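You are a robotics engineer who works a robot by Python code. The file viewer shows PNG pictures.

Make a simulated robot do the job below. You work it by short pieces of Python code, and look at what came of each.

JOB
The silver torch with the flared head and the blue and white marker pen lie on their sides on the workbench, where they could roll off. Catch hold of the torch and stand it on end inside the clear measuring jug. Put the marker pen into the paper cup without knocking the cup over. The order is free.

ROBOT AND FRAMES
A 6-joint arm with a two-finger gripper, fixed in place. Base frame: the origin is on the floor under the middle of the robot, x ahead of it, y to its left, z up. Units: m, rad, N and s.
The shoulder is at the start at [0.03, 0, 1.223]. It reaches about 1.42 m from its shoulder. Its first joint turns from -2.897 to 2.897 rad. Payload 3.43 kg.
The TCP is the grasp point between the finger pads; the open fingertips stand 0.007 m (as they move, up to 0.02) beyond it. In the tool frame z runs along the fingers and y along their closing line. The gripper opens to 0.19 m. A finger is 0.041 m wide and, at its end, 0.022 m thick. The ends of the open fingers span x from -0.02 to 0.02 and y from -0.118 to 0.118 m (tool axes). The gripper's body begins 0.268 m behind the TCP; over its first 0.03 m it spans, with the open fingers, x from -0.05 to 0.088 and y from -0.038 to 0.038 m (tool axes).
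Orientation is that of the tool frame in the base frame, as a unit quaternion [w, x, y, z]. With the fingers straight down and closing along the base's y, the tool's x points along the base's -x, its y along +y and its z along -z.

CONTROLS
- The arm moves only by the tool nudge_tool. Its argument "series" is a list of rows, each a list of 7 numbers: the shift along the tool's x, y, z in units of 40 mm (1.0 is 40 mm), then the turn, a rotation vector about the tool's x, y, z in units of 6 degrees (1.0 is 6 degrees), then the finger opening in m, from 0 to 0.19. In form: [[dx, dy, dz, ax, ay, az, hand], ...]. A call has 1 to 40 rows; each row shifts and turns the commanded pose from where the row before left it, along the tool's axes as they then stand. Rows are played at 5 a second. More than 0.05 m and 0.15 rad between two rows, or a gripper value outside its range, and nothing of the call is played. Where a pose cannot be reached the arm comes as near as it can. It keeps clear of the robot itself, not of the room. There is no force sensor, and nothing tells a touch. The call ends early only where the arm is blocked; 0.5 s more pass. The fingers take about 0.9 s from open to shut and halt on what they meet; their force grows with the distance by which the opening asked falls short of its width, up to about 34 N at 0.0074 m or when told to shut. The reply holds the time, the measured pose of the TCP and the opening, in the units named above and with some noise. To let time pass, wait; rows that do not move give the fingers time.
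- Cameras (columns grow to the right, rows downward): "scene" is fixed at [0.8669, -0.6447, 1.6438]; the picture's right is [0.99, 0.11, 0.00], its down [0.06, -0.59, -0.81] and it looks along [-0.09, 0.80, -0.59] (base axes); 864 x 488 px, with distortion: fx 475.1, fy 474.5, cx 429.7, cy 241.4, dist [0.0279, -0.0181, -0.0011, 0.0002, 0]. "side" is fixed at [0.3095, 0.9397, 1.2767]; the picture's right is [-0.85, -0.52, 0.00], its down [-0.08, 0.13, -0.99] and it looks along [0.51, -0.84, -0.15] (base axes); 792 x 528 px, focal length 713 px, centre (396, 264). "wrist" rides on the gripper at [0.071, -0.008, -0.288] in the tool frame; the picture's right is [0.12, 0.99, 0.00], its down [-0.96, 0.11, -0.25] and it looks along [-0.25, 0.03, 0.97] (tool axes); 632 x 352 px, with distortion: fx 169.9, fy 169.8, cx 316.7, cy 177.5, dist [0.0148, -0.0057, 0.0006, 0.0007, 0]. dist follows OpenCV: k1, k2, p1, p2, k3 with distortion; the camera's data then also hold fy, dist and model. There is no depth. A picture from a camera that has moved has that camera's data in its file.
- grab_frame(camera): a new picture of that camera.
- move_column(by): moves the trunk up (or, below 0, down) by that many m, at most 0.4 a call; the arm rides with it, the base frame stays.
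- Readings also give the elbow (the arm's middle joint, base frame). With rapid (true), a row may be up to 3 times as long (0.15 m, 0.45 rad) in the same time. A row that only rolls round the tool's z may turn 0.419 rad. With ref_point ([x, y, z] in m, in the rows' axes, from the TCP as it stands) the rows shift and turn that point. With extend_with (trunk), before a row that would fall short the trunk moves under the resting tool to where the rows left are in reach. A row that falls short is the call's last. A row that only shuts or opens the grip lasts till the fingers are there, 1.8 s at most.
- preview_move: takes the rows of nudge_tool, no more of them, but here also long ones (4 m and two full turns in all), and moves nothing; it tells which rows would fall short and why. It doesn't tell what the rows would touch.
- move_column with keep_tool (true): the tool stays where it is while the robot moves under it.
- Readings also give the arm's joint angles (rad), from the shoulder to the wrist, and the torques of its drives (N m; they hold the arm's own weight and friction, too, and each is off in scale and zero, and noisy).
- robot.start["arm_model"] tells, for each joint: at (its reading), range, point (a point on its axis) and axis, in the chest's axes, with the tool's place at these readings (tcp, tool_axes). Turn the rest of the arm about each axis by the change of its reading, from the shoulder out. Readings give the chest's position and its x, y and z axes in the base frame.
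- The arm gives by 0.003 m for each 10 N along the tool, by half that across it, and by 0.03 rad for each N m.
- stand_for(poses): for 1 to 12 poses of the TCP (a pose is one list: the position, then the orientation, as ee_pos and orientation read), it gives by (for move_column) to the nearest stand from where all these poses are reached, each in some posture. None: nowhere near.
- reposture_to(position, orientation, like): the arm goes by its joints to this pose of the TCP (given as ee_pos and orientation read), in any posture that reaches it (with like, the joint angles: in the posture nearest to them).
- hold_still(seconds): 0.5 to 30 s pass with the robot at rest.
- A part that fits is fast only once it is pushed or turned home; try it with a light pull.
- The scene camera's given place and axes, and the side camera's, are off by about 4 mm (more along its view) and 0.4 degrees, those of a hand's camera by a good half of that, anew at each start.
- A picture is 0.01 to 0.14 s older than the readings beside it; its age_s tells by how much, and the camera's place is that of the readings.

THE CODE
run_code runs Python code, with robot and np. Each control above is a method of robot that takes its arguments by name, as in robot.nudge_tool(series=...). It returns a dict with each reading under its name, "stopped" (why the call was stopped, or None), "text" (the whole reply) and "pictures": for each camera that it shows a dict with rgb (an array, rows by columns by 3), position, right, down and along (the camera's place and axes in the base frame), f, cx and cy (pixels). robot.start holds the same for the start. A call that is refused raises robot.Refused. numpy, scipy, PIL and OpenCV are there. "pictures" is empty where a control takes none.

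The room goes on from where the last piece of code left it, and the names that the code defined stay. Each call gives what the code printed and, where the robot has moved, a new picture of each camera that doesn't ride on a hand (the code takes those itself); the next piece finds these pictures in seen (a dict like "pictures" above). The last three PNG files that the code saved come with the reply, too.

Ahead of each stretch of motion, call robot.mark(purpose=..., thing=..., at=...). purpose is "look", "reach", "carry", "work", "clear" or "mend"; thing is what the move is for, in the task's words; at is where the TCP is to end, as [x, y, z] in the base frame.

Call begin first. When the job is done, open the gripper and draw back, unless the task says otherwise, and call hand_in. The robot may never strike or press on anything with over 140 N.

Request:
begin()

```text
The code runs in /workdir/runs/start0.
time_s: 0.0
ee_pos: [0.5384, 0.5023, 1.3441]
orientation: [0.0, 0.0, 1.0, 0.0]
gripper_width: 0.19
joint angles: [-0.78, 0.443, 0.0, 1.134, 0.0, 1.566, 0.78]
joint torques: [2.07, -43.47, 0.34, -16.98, -0.33, -0.32, 0.34]
elbow: [0.2312, 0.1995, 1.7158]
trunk travel left (down, up): [-0.2, 0.24]
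chest position: [0.0002, 0.0011, 1.2213]
chest axes: [[1.0, -0.0004, -0.0006], [0.0004, 1.0, -0.0001], [0.0006, 0.0001, 1.0]]
at 0 s; pictures: scene, side
```

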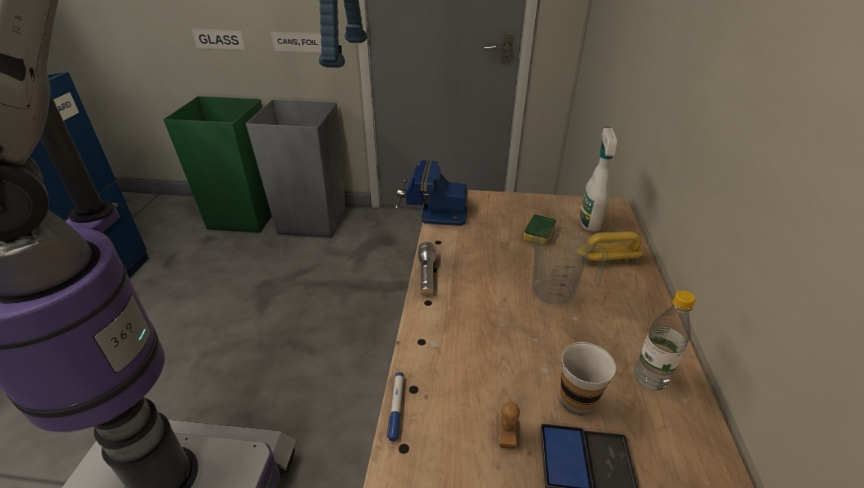

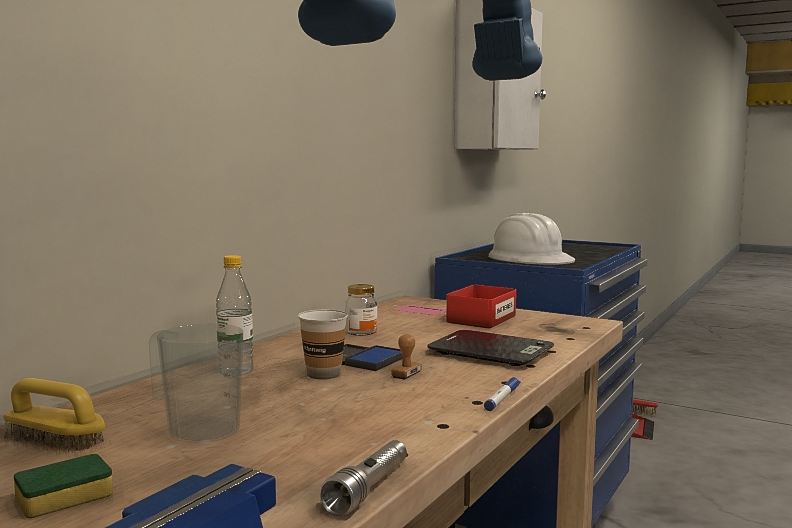

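```python
import cv2, json
from PIL import Image
print(robot.start.keys())
print(robot.start['arm_model'])
for k,p in robot.start['pictures'].items():
    print(k,{a:b for a,b in p.items() if a!='rgb'})
w=robot.grab_frame(camera='wrist')
print(w['text'])
print({a:b for a,b in w['pictures']['wrist'].items() if a!='rgb'})
S0=robot.start['pictures']
def crop(p,x0,y0,x1,y1,s,name,step=10):
    im=p['rgb'] if isinstance(p,dict) else p
    c=cv2.resize(np.ascontiguousarray(im[y0:y1,x0:x1]),None,fx=s,fy=s,interpolation=cv2.INTER_CUBIC)
    c=np.ascontiguousarray(c)
    for x in range((x0+step-1)//step*step,x1,step):
        X=int((x-x0+0.5)*s); cv2.line(c,(X,0),(X,8),(255,255,0),1)
        if x%(2*step)==0: cv2.putText(c,str(x),(X-12,20),0,0.4,(255,255,0),1)
    for y in range((y0+step-1)//step*step,y1,step):
        Y=int((y-y0+0.5)*s); cv2.line(c,(0,Y),(8,Y),(255,255,0),1)
        if y%(2*step)==0: cv2.putText(c,str(y),(10,Y+4),0,0.4,(255,255,0),1)
    Image.fromarray(c).save(name)
crop(S0['scene'],370,200,700,488,3.5,'a.png')
crop(S0['side'],130,280,560,528,3,'b.png')
crop(w['pictures']['wrist'],0,0,632,352,2,'c.png',20)
```

```text
dict_keys(['stopped', 'text', 'time_s', 'ee_pos', 'orientation', 'gripper_width', 'joint angles', 'joint torques', 'elbow', 'trunk travel left (down, up)', 'chest position', 'chest axes', 'pictures', 'arm_model'])
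{'at': [-0.78051, 0.44262, 0.0, 1.13377, 0.0, 1.56521, 0.78086], 'range': [[-2.86234, 2.86234], [-1.46608, 2.05949], [0.0, 0.0], [0.03491, 2.56563], [-2.86234, 2.86234], [-2.00713, 2.00713], [-3.00197, 3.00197]], 'point': [[0.0293, -0.0001, -0.1765], [0.0292, -0.0001, 0.0015], [0.0812, 0.0514, 0.1561], [0.2312, 0.2002, 0.4975], [0.3292, 0.2972, 0.5418], [0.5369, 0.503, 0.5404], [0.537, 0.503, 0.4704]], 'axis': [[0.0006, 0.0001, -1.0], [-0.7037, 0.7105, -0.0004], [0.0, 0.0, 0.0], [-0.7037, 0.7105, -0.0004], [0.7105, 0.7037, -0.005], [-0.7037, 0.7105, -0.0004], [0.0007, 0.0002, -1.0]], 'slides': [False, False, False, False, False, False, False], 'tcp': [0.5372, 0.503, 0.1254], 'tool_axes': [[-1.0, 0.0002, -0.0007], [0.0002, 1.0, 0.0002], [0.0007, 0.0002, -1.0]]}
scene {'position': array([ 0.8669, -0.6447,  1.6438]), 'right': array([0.9944, 0.1054, 0.    ]), 'down': array([ 0.0622, -0.5875, -0.8068]), 'along': array([-0.085 ,  0.8023, -0.5908]), 'f': 475.1, 'cx': 429.7, 'cy': 241.4, 'fy': 474.5, 'dist': array([ 0.0279, -0.0181, -0.0011,  0.0002,  0.    ]), 'model': 'radial', 'age_s': 0.094}
wrist {'position': array([0.4683, 0.4953, 1.6328]), 'right': array([-1.180e-01,  9.931e-01, -1.000e-04]), 'down': array([0.9622, 0.1144, 0.2472]), 'along': array([ 0.2454,  0.0291, -0.9689]), 'f': 169.9, 'cx': 316.7, 'cy': 177.5, 'fy': 169.8, 'dist': array([ 0.0148, -0.0057,  0.0006,  0.0007,  0.    ]), 'model': 'radial', 'age_s': 0.067}
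side {'position': array([0.3095, 0.9397, 1.2767]), 'right': array([-0.8538, -0.5206,  0.    ]), 'down': array([-0.0786,  0.129 , -0.9885]), 'along': array([ 0.5146, -0.844 , -0.1511]), 'f': 713.2, 'cx': 396.0, 'cy': 264.0, 'age_s': 0.085}
taken
{'position': array([0.4683, 0.4953, 1.6328]), 'right': array([-1.180e-01,  9.931e-01, -1.000e-04]), 'down': array([0.9622, 0.1144, 0.2472]), 'along': array([ 0.2454,  0.0291, -0.9689]), 'f': 169.9, 'cx': 316.7, 'cy': 177.5, 'fy': 169.8, 'dist': array([ 0.0148, -0.0057,  0.0006,  0.0007,  0.    ]), 'model': 'radial', 'age_s': 0.067}
at 0 s; pictures: a.png, b.png, c.png
```

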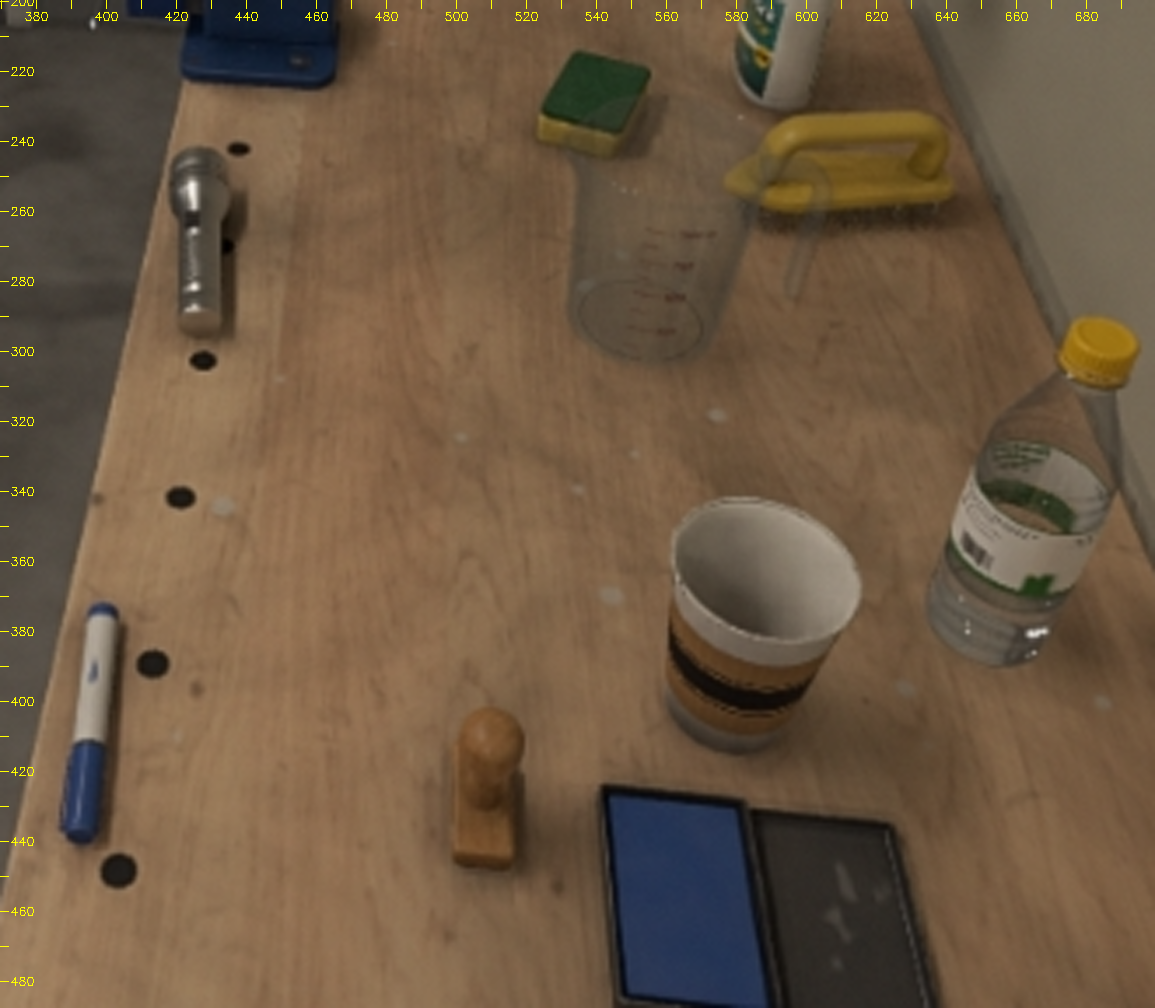

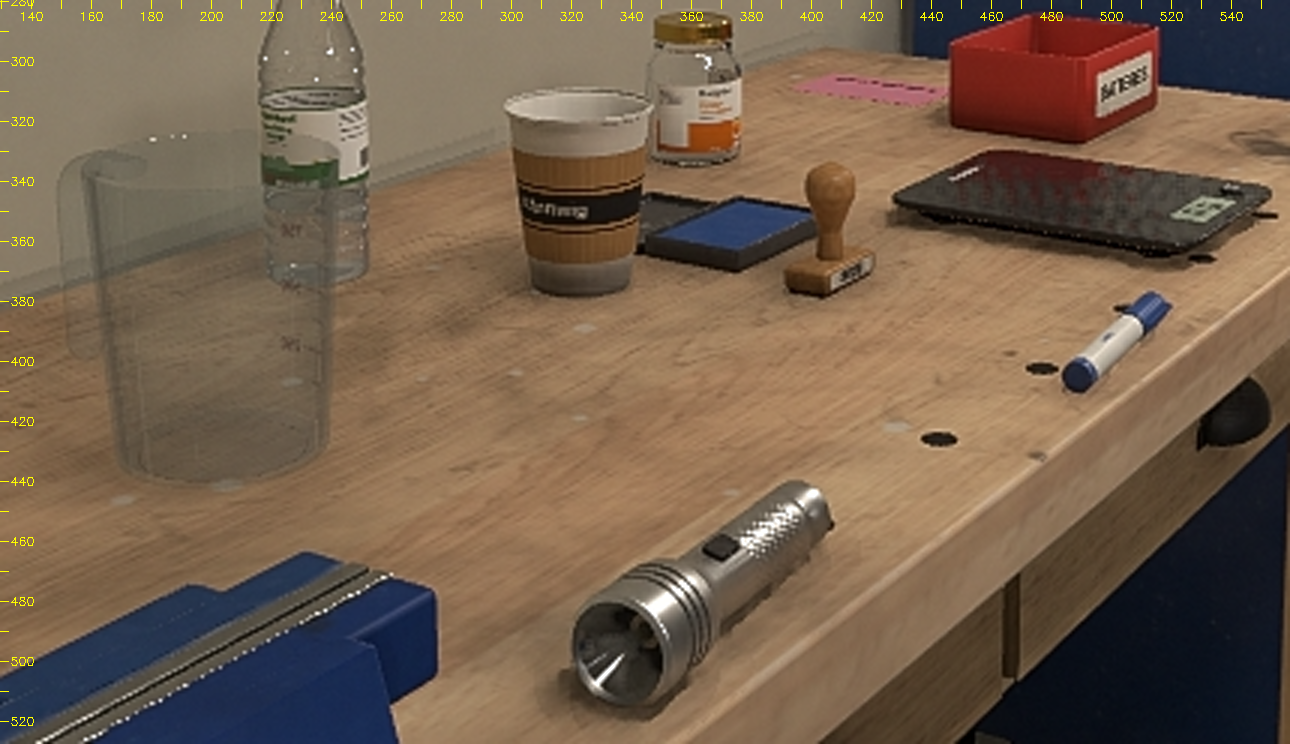

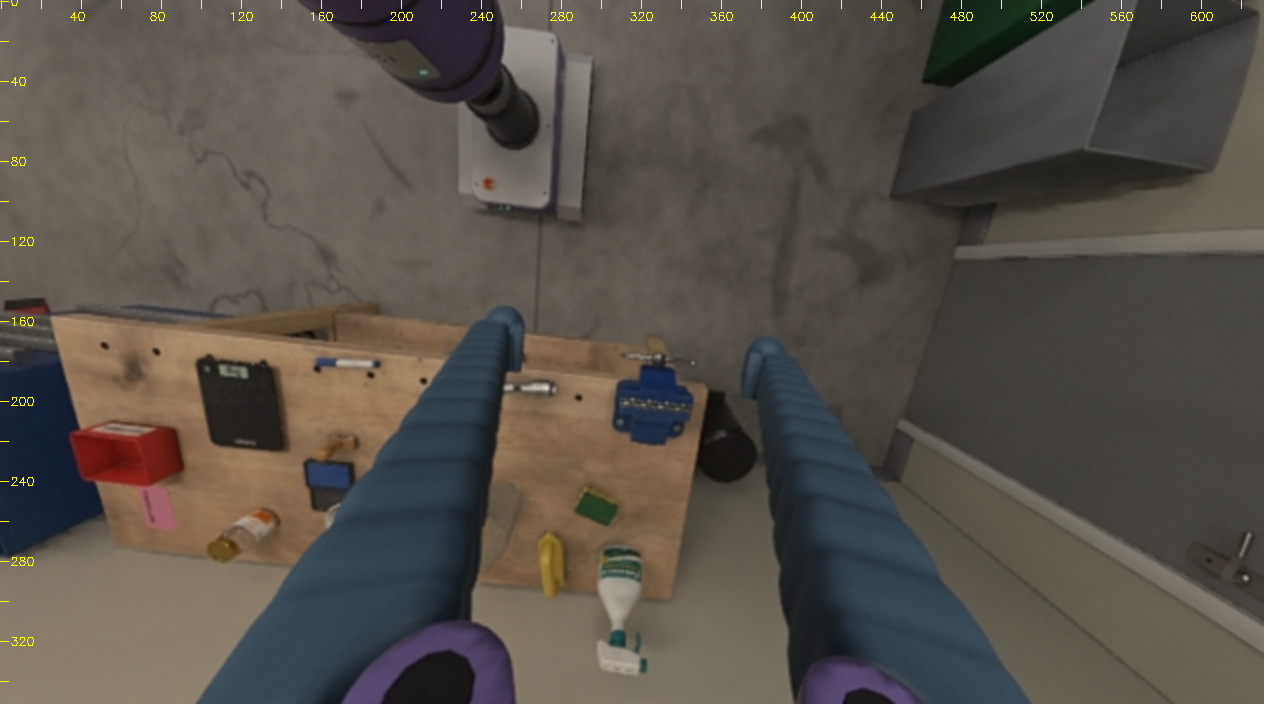

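```python
def avg(cam,n=6):
    ps=[robot.grab_frame(camera=cam)['pictures'][cam] for _ in range(n)]
    p=dict(ps[-1]); p['rgb']=np.mean([q['rgb'].astype(float) for q in ps],0).round().astype(np.uint8); return p
SC=avg('scene'); SD=avg('side'); W0=avg('wrist')
def KD(p):
    K=np.array([[p['f'],0,p['cx']],[0,p.get('fy',p['f']),p['cy']],[0,0,1.]])
    return K,np.array(p.get('dist',np.zeros(5)),float)
def Rc(p):
    R=np.array([p['right'],p['down'],p['along']]).T
    U,_,V=np.linalg.svd(R); return U@V
def ray(p,uv):
    K,D=KD(p); n=cv2.undistortPoints(np.array([[uv]],float),K,D)[0,0]
    d=Rc(p)@np.array([n[0],n[1],1]); return np.array(p['position']),d/np.linalg.norm(d)
def proj(p,X):
    K,D=KD(p); X=np.atleast_2d(X); Xc=(X-np.array(p['position']))@Rc(p)
    return cv2.projectPoints(Xc.astype(float),np.zeros(3),np.zeros(3),K,D)[0][:,0]
def tri(*obs):
    A=np.zeros((3,3));b=np.zeros(3);rs=[]
    for p,uv in obs:
        o,d=ray(p,uv);M=np.eye(3)-np.outer(d,d);A+=M;b+=M@o;rs.append((o,M))
    X=np.linalg.solve(A,b);return X.round(4),[round(float(np.linalg.norm(M@(X-o))),4) for o,M in rs]
def onz(p,uv,z):
    o,d=ray(p,uv);return (o+d*(z-o[2])/d[2]).round(4)
crop(SC,380,230,470,460,5,'a.png')
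crop(SD,310,360,540,528,6,'b.png')
crop(W0,140,160,320,270,7,'c.png')
```

```text
at 0 s; pictures: a.png, b.png, c.png
```

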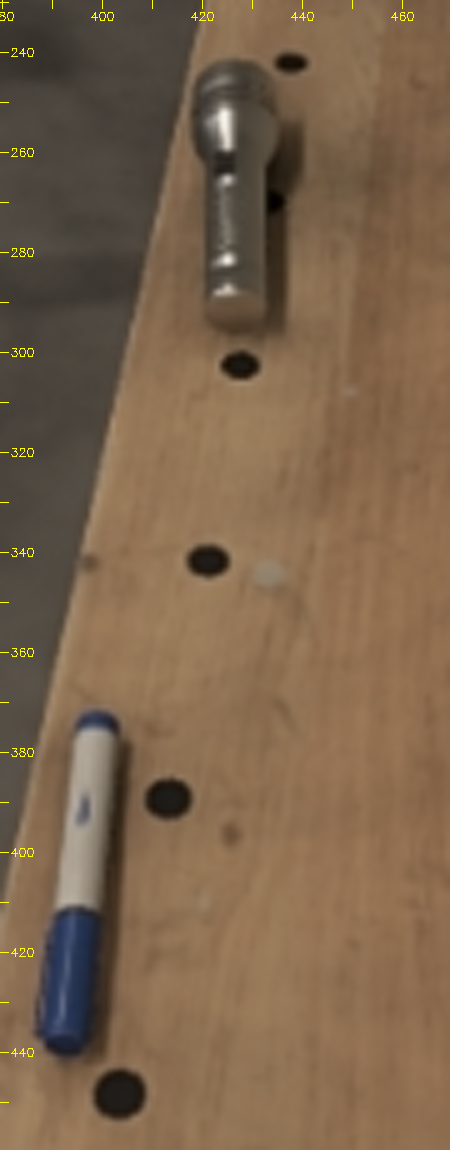

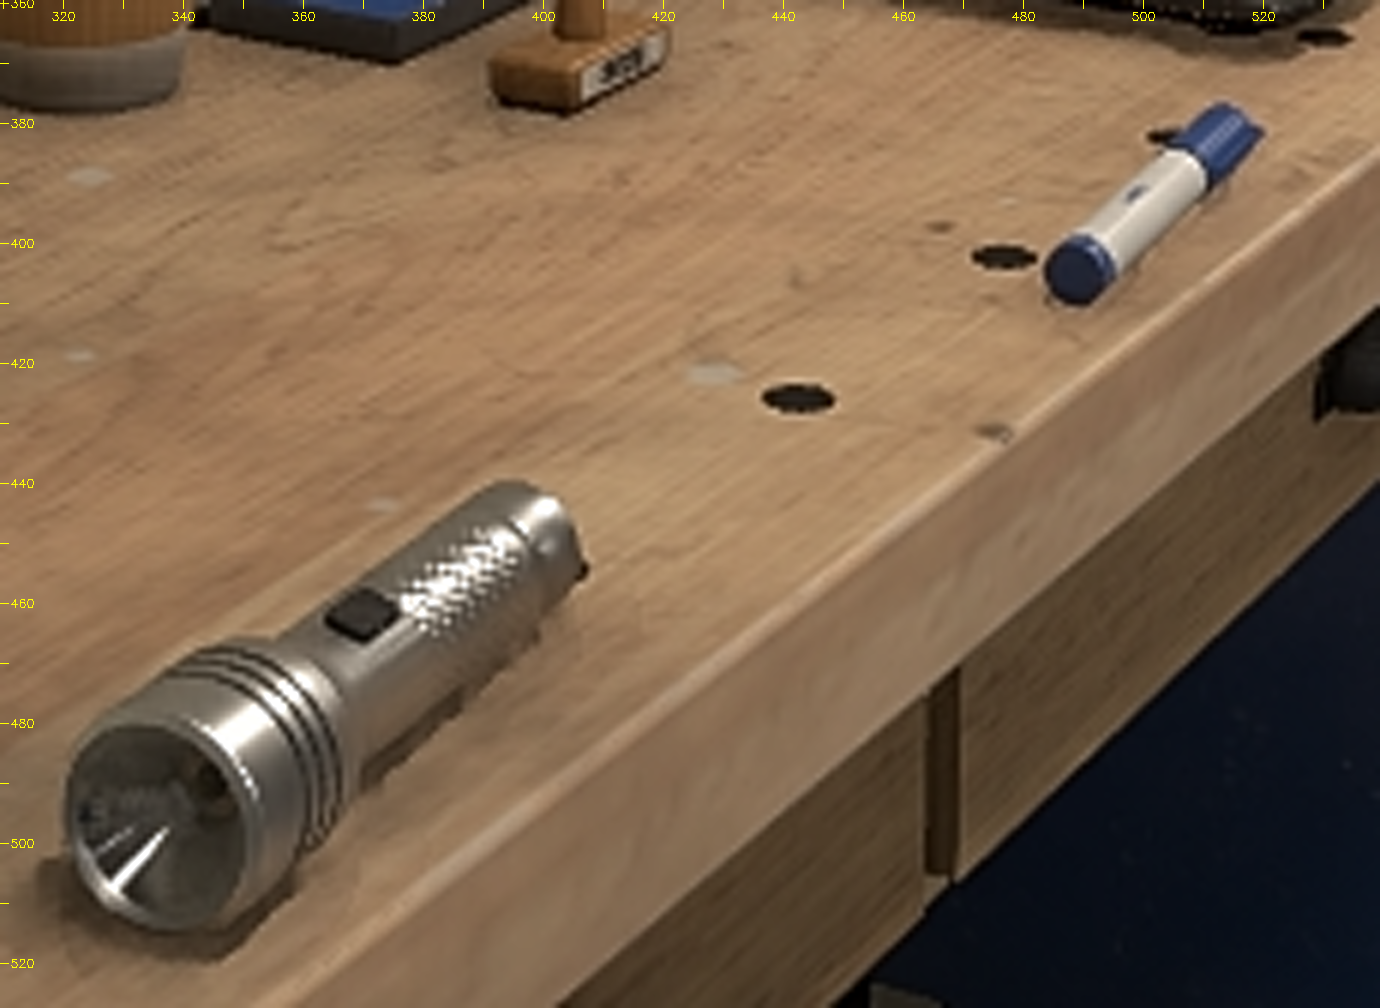

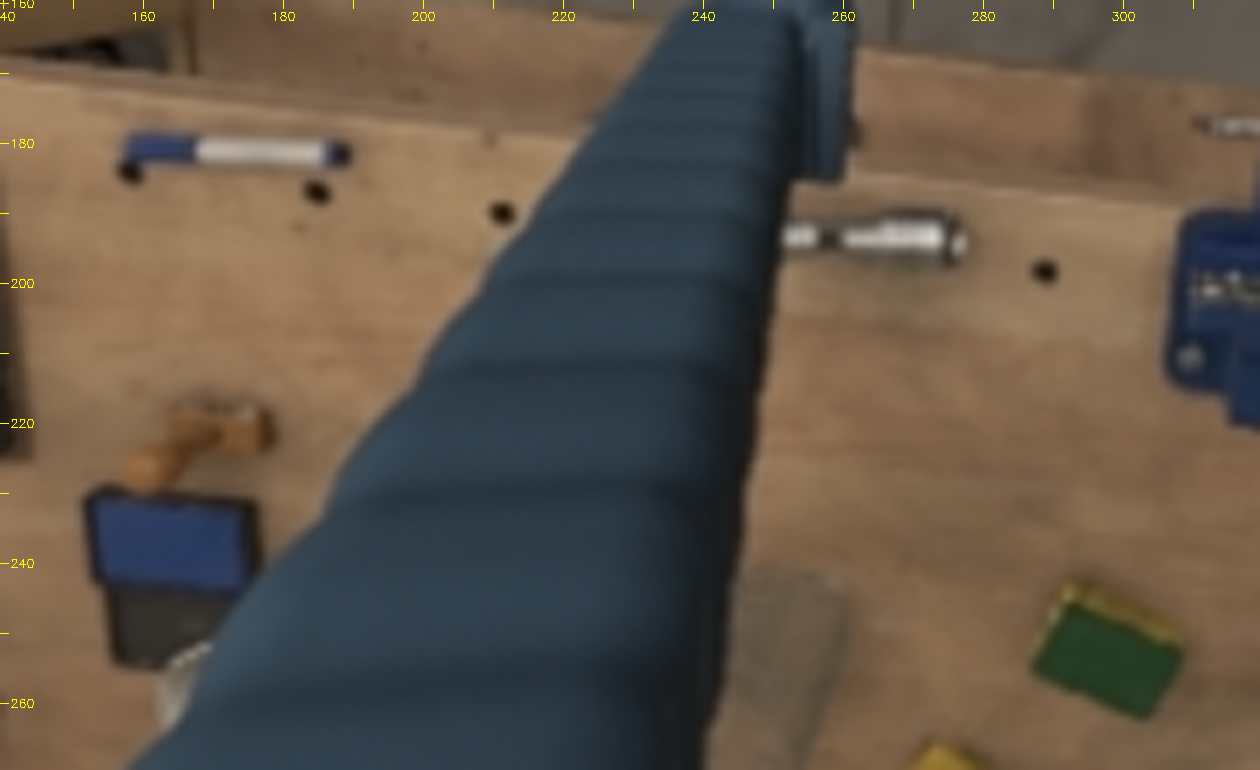

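```python
pts={'D':dict(sc=(421.1,341.5),sd=(442.5,425.8),w0=(211.2,189.9)),
'E':dict(sc=(413.2,389.1),sd=(476.8,402.25),w0=(184.9,186.9)),
'F':dict(sc=(403.4,448.3),w0=(158.1,184.2)),
'A':dict(sc=(437.5,241.9),w0=(288.8,198.3)),
'g':dict(sc=(432.9,344.3),sd=(428.2,421.8)),
'k':dict(sc=(425.7,396.3),sd=(466,397.3),w0=(182.3,191.9)),
'ke':dict(sc=(397.1,342.1),sd=(475,431.3)),
's1':dict(sc=(449.5,307.7),sd=(373.3,443.7)),
's2':dict(sc=(543.7,369.7),sd=(324.3,389)),
's3':dict(sc=(501.3,324.4),sd=(322.7,418.8)),
}
cams=dict(sc=SC,sd=SD,w0=W0)
for k,v in pts.items(): print(k,tri(*[(cams[c],uv) for c,uv in v.items()]))
def enh(p,x0,y0,x1,y1,s,name):
    im=p['rgb'].astype(float); sub=im[y0:y1,x0:x1]
    lo,hi=np.percentile(sub,1,axis=(0,1)),np.percentile(sub,99,axis=(0,1))
    crop(np.clip((im-lo)/(hi-lo)*255,0,255).astype(np.uint8),x0,y0,x1,y1,s,name)
enh(SC,515,215,620,315,10,'a.png')
enh(SD,135,310,265,455,7,'b.png')
crop(SC,545,330,630,425,10,'c.png')
```

```text
D (array([0.7771, 0.0372, 0.8775]), [0.0009, 0.0014, 0.0005])
E (array([ 0.7767, -0.0829,  0.8773]), [0.0012, 0.0017, 0.0006])
F (array([ 0.776 , -0.2038,  0.8774]), [0.0011, 0.0011])
A (array([0.7774, 0.3986, 0.8753]), [0.0004, 0.0004])
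g (array([0.8034, 0.033 , 0.8769]), [0.0016, 0.0016])
k (array([ 0.8025, -0.0963,  0.8772]), [0.0014, 0.0018, 0.0003])
ke (array([0.7271, 0.0305, 0.8772]), [0.0012, 0.0012])
s1 (array([0.8297, 0.1459, 0.877 ]), [0.001, 0.001])
s2 (array([ 1.0299, -0.0079,  0.8764]), [0.0022, 0.0022])
s3 (array([0.9474, 0.1065, 0.8767]), [0.0015, 0.0015])
at 0 s; pictures: a.png, b.png, c.png
```

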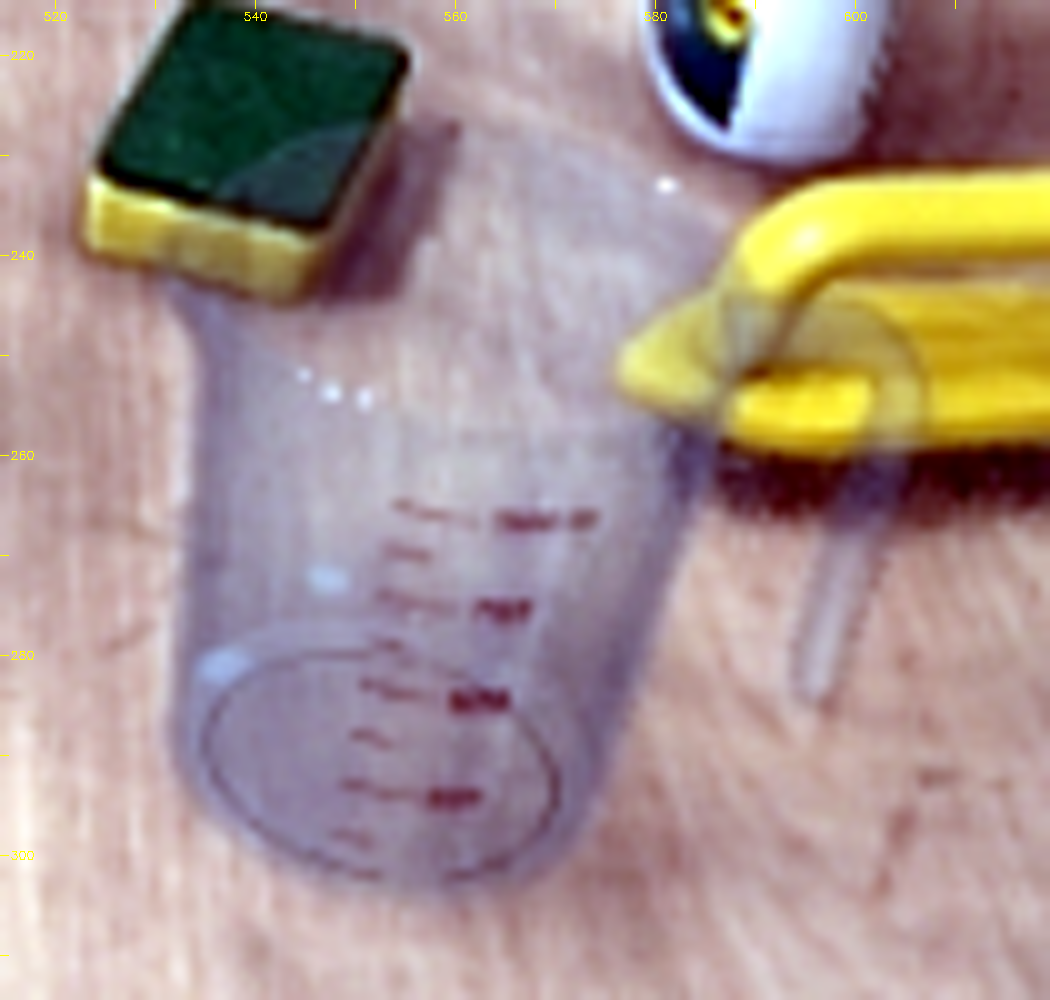

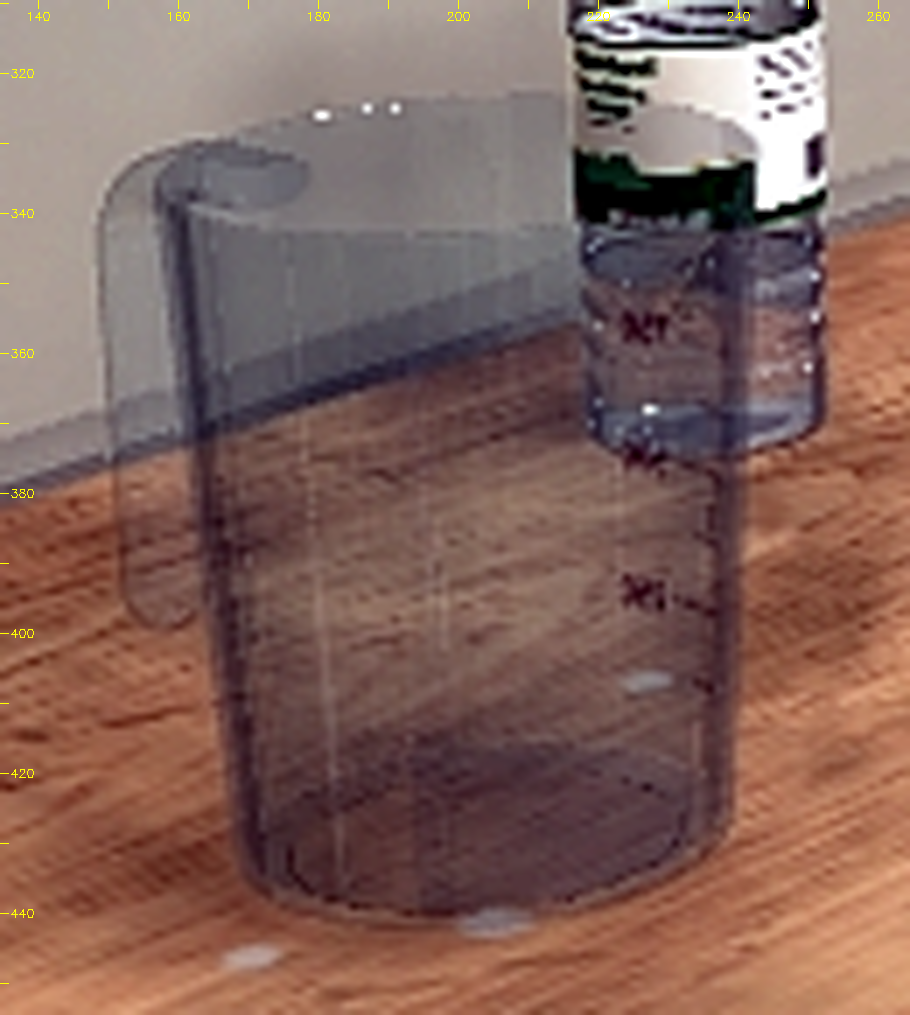

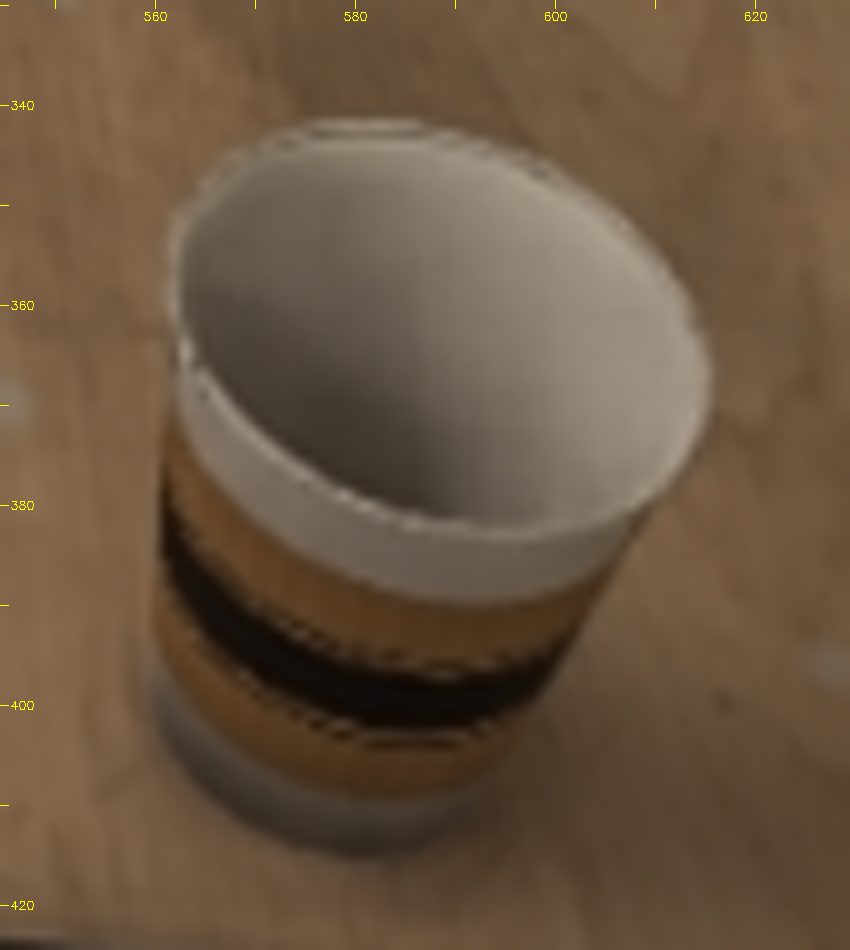

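```python
from scipy.optimize import least_squares
from scipy.spatial.transform import Rotation as Rot
def adj(p,d):
    q=dict(p);R=Rot.from_rotvec(d[3:]).as_matrix()@Rc(p)
    q['position']=np.array(p['position'])+d[:3];q['right'],q['down'],q['along']=R.T;return q
names=list(pts);X0=np.array([tri(*[(cams[c],uv) for c,uv in pts[k].items()])[0][:2] for k in names])
sig=dict(sc=(0.004,0.007),sd=(0.004,0.007),w0=(0.0025,0.004))
def res(x):
    r=[];C={}
    for i,c in enumerate(cams):
        d=x[6*i:6*i+6];C[c]=adj(cams[c],d);r+=list(d[:3]/sig[c][0])+list(d[3:]/sig[c][1])
    z=x[18];P=x[19:].reshape(-1,2)
    for k,XY in zip(names,P):
        for c,uv in pts[k].items(): r+=list((proj(C[c],[*XY,z])[0]-uv)/0.3)
    return np.array(r)
s=least_squares(res,np.r_[np.zeros(18),0.877,X0.ravel()])
print(s.cost,s.x[:18].reshape(3,6).round(4),s.x[18]); print(dict(zip(names,s.x[19:].reshape(-1,2).round(4).tolist())))
dSC,dSD=s.x[:6],s.x[6:12]
SCa,SDa=adj(SC,dSC),adj(SD,dSD);ZT=s.x[18]
def circ(c,r,n=90):
    t=np.linspace(0,2*np.pi,n);return np.c_[c[0]+r*np.cos(t),c[1]+r*np.sin(t),np.full(n,c[2])]
def fitc(obs,x0,z=None):
    def f(x):
        c=[x[0],x[1],x[2] if z is None else z];r=[]
        for p,uvs in obs:
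            for uv in uvs:
                o,d=ray(p,uv);X=o+d*(c[2]-o[2])/d[2]
                n=X[:2]-c[:2];n=n/np.linalg.norm(n)
                Q=circ(c,x[3],1500);r.append(np.min(np.linalg.norm(proj(p,Q)-uv,axis=1)))
        return r
    s=least_squares(f,x0,x_scale=0.001,diff_step=1e-4);return s.x.round(4),np.round(s.fun,1)
cv=lambda L,x0,y0,s:[(x0+a/s-.5,y0+b/s-.5) for a,b in L]
print('cup rim',fitc([(SCa,cv([(168,270),(370,118),(712,380),(530,540),(600,200),(230,165),(650,500),(300,470)],545,330,10)),(SDa,cv([(503,106),(655,106),(578,88),(578,124)],130,280,3))],[1.07,-0.1,0.99,0.045]))
print('cup base',fitc([(SCa,cv([(360,858),(150,700),(230,810),(450,830)],545,330,10)),(SDa,cv([(580,296),(530,286),(630,286)],130,280,3))],[1.07,-0.1,0.877,0.03],z=ZT))
print('jug rim',fitc([(SCa,cv([(220,190),(370,122),(560,140),(720,220),(540,432),(330,395)],515,215,10)),(SDa,cv([(155,185),(520,93),(757,155),(400,234),(320,112)],135,310,7))],[1.07,0.2,1.02,0.055]))
print('jug base',fitc([(SCa,cv([(168,740),(430,900),(280,860),(560,860),(330,618)],515,215,10)),(SDa,cv([(240,870),(430,927),(735,825),(620,895)],135,310,7))],[1.07,0.2,0.877,0.05],z=ZT))
print('torch face',tri((SCa,(426,248)),(SDa,(336,496.8))), onz(SDa,(336,496.8),ZT+0.024))
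print('torch tail',tri((SCa,(426.3,291.5)),(SDa,(397,450))))
print('button',tri((SCa,(424,261.6)),(SDa,(369.7,461.3))))
print('pen end',tri((SCa,(398.8,375)),(SDa,(488.6,404.8))))
print('pen cap end',tri((SCa,(392.3,437)),(SDa,(514,381.3))))
```

```text
1.8488085313450915 [[ 0.0002  0.0001  0.0007  0.001  -0.0026  0.0043]
 [ 0.0002 -0.0002 -0.0005 -0.0003  0.0007 -0.0024]
 [-0.0002  0.     -0.0001  0.0001  0.0004 -0.0008]] 0.8775751246466639
{'D': [0.7755, 0.0376], 'E': [0.7752, -0.0826], 'F': [0.7753, -0.2032], 'A': [0.7756, 0.3986], 'g': [0.8015, 0.0336], 'k': [0.801, -0.0959], 'ke': [0.7253, 0.031], 's1': [0.8274, 0.1465], 's2': [1.0278, -0.0073], 's3': [0.9451, 0.1071]}
cup rim (array([ 1.0816, -0.0744,  0.9895,  0.0454]), array([0.3, 0.5, 0.1, 0. , 0.2, 0.5, 0.1, 0.6, 0.3, 1. , 0.3, 0.7]))
cup base (array([ 1.0815, -0.0741,  0.877 ,  0.0302]), array([0.1, 0.1, 0.5, 0.1, 0.9, 0.1, 0.6]))
jug rim (array([1.0671, 0.2317, 1.0241, 0.0598]), array([0. , 0.2, 0.2, 0.5, 0.5, 0.5, 0.1, 0.1, 0. , 0.2, 0.2]))
jug base (array([1.0676, 0.2322, 2.2753, 0.0491]), array([0.1, 0.6, 1.2, 0.2, 1.1, 0.2, 1. , 1.2, 1.2]))
torch face (array([0.7517, 0.3375, 0.9006]), [0.0006, 0.0006]) [0.7513 0.339  0.9016]
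torch tail (array([0.77  , 0.1782, 0.893 ]), [0.0005, 0.0005])
button (array([0.7551, 0.2643, 0.9135]), [0.0005, 0.0005])
pen end (array([ 0.7441, -0.0597,  0.8863]), [0.0001, 0.0001])
pen cap end (array([ 0.7542, -0.1903,  0.8868]), [0.0, 0.0])
at 0 s; pictures: none, as the robot has not moved
```

```python
def rings(a,b,prof,n=60):
    a=np.array(a,float);b=np.array(b,float);u=(b-a)/np.linalg.norm(b-a)
    e=np.cross(u,[0.3,0.1,1]);e/=np.linalg.norm(e);f=np.cross(u,e);t=np.linspace(0,2*np.pi,n)
    return [a+u*s+r*(np.outer(np.cos(t),e)+np.outer(np.sin(t),f)) for s,r in prof]
def over(p,curves,x0,y0,x1,y1,s,name=None):
    c=np.ascontiguousarray(cv2.resize(np.ascontiguousarray(p['rgb'][y0:y1,x0:x1]),None,fx=s,fy=s,interpolation=cv2.INTER_CUBIC))
    for C in curves:
        uv=((proj(p,C)-[x0,y0]+0.5)*s)
        cv2.polylines(c,[(uv*16).astype(np.int32)],False,(0,255,0),1,cv2.LINE_AA,4)
    if name: Image.fromarray(c).save(name)
    return c
def hcat(ims,name):
    H=max(i.shape[0] for i in ims)
    Image.fromarray(np.hstack([np.pad(i,((0,H-i.shape[0]),(0,4),(0,0))) for i in ims])).save(name)
TF=np.array([0.7515,0.338,0.9005]);TT=np.array([0.770,0.1782,0.8925])
L=np.linalg.norm(TF-TT);print(L)
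tprof=[(0,0.021),(0.035,0.0225),(0.055,0.015),(L,0.015)]
cur=rings(TF,TT,tprof)
hcat([over(SCa,cur,405,230,450,305,11),over(SDa,cur,312,432,415,522,9)],'a.png')
PE=np.array([0.7441,-0.0597,0.8865]);PC=np.array([0.7542,-0.1903,0.887]);Lp=np.linalg.norm(PE-PC);print(Lp)
pprof=[(0,0.0085),(0.083,0.0095),(Lp,0.009)]
cur=rings(PE,PC,pprof)
hcat([over(SCa,cur,378,365,415,448,11),over(SDa,cur,475,368,530,418,14)],'b.png')
```

```text
0.16106610444162364
0.1309909157155564
at 0 s; pictures: a.png, b.png
```

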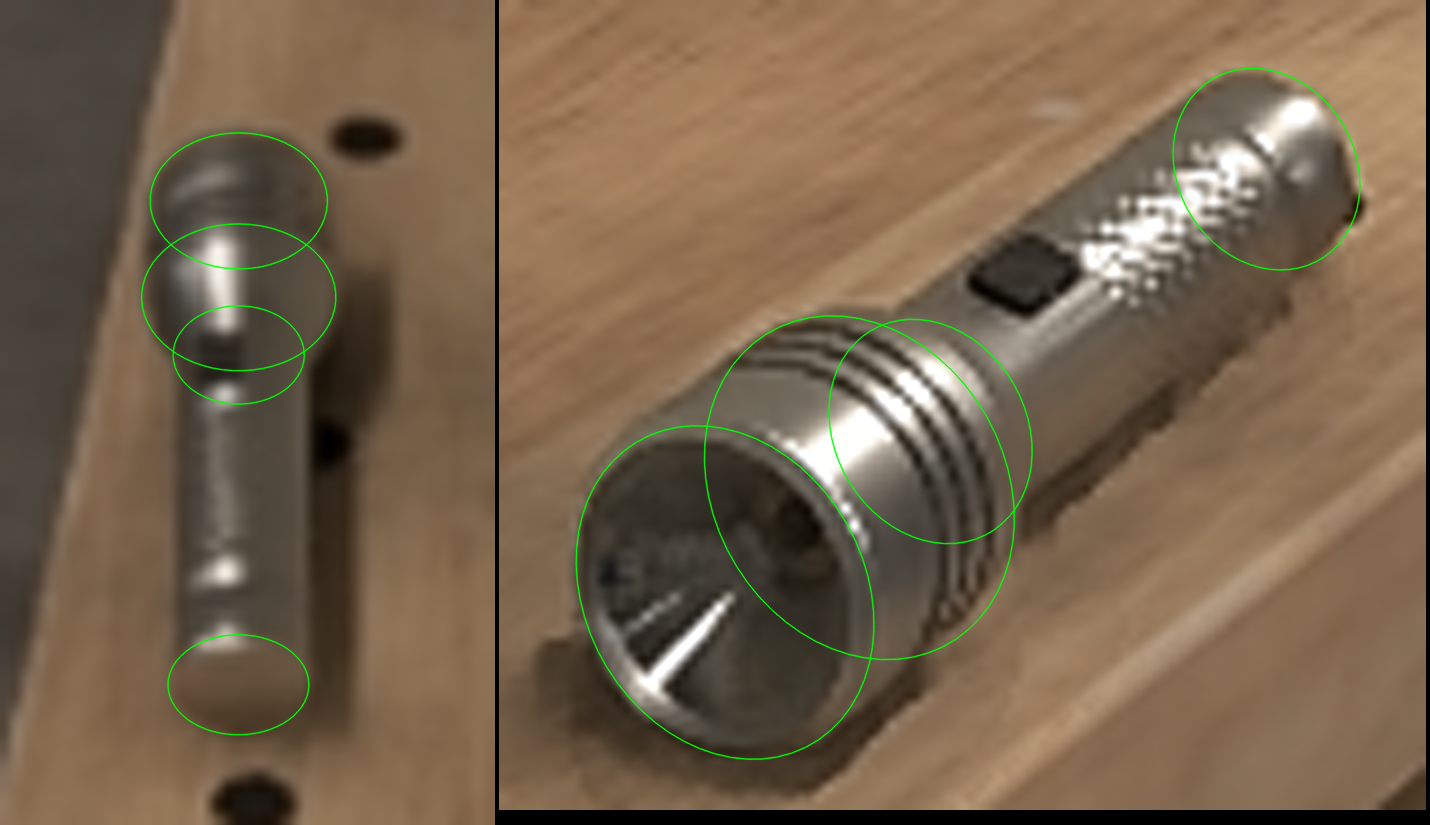

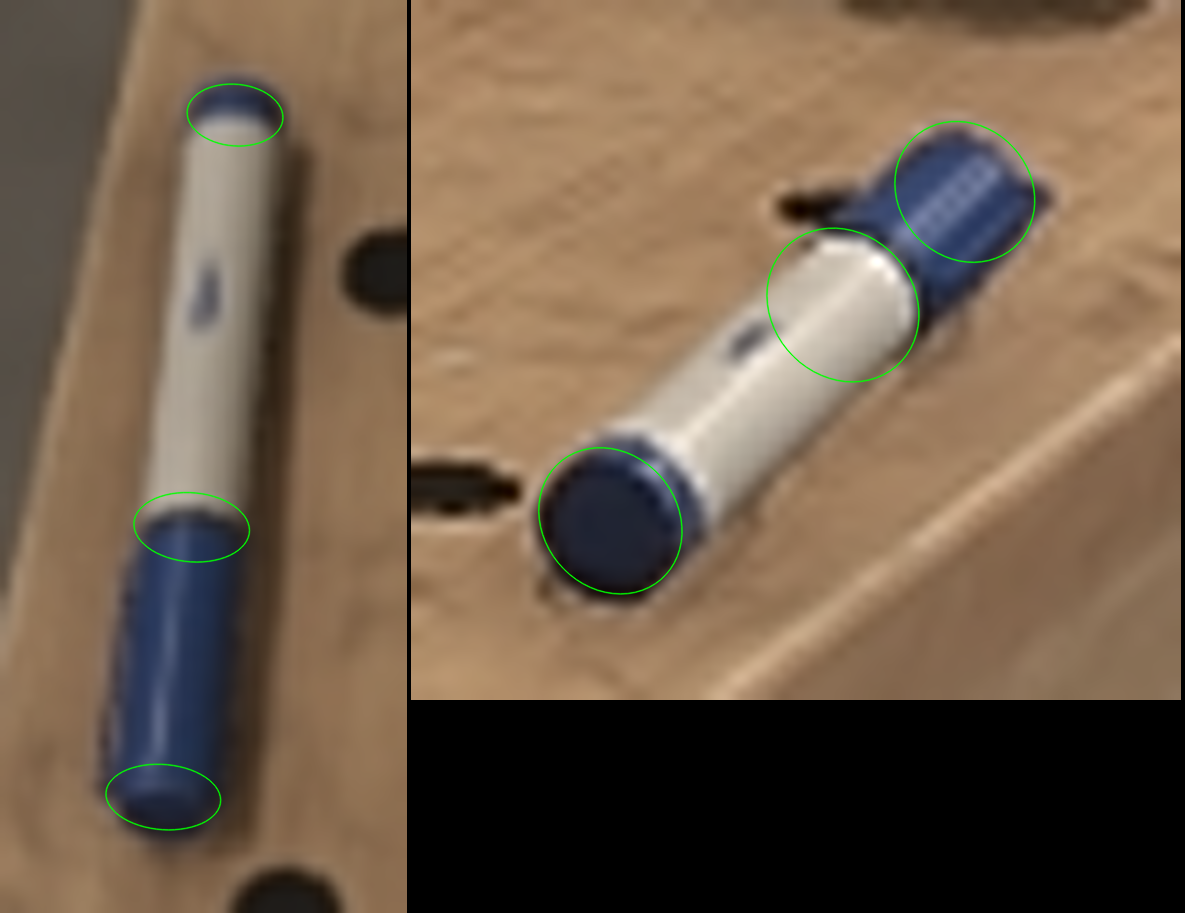

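```python
def q2R(q): return Rot.from_quat([q[1],q[2],q[3],q[0]]).as_matrix()
def R2q(R):
    q=Rot.from_matrix(R).as_quat();return [q[3],q[0],q[1],q[2]]
P0=np.array(robot.start['ee_pos']);R0=q2R(robot.start['orientation'])
def gam(p,g=0.55):
    q=dict(p);q['rgb']=(255*(p['rgb']/255.)**g).astype(np.uint8);return q
def padrect(P,R,y,z0=-0.03,z1=0.007):
    return P+np.array([[-.02,y,z0],[.02,y,z0],[.02,y,z1],[-.02,y,z1],[-.02,y,z0]])@R.T
cur=[padrect(P0,R0,y) for y in(-0.095,0.095)]
hcat([over(gam(SDa),[],460,0,555,90,8),over(gam(SDa),cur,460,0,555,90,8)],'a.png')
hcat([over(gam(SCa),[],305,0,380,80,9),over(gam(SCa),cur,305,0,380,80,9)],'b.png')
crop(gam(W0),220,140,420,240,7,'c.png')
print('spray top',tri((SCa,(608,130)),(W0,(310,333))),'base',onz(SCa,(592,224),ZT))
print('bottle cap',tri((SCa,(684,297)),(SDa,(232,257))))
print('stamp top',tri((SCa,(510,410)),(SDa,(406,342))))
print('vice',tri((SCa,(425,162)),(W0,(345,203))),onz(SCa,(445,224),ZT))
print('handle', tri((SCa,(595.5,283)),(SDa,(157.5,397))))
print('spout',onz(SCa,(530.5,242),1.024))
```

```text
spray top (array([1.1952, 0.556 , 1.1522]), [0.0015, 0.0015]) base [1.2083 0.5351 0.8776]
bottle cap (array([ 1.2304, -0.004 ,  1.0924]), [0.0001, 0.0001])
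stamp top (array([ 0.9503, -0.1512,  0.9391]), [0.0008, 0.0008])
vice (array([0.7167, 0.6379, 0.9975]), [0.0039, 0.0039]) [0.7886 0.4877 0.8776]
handle (array([1.1621, 0.2343, 0.9104]), [0.0006, 0.0006])
spout [0.9971 0.2221 1.024 ]
at 0 s; pictures: a.png, b.png, c.png
```

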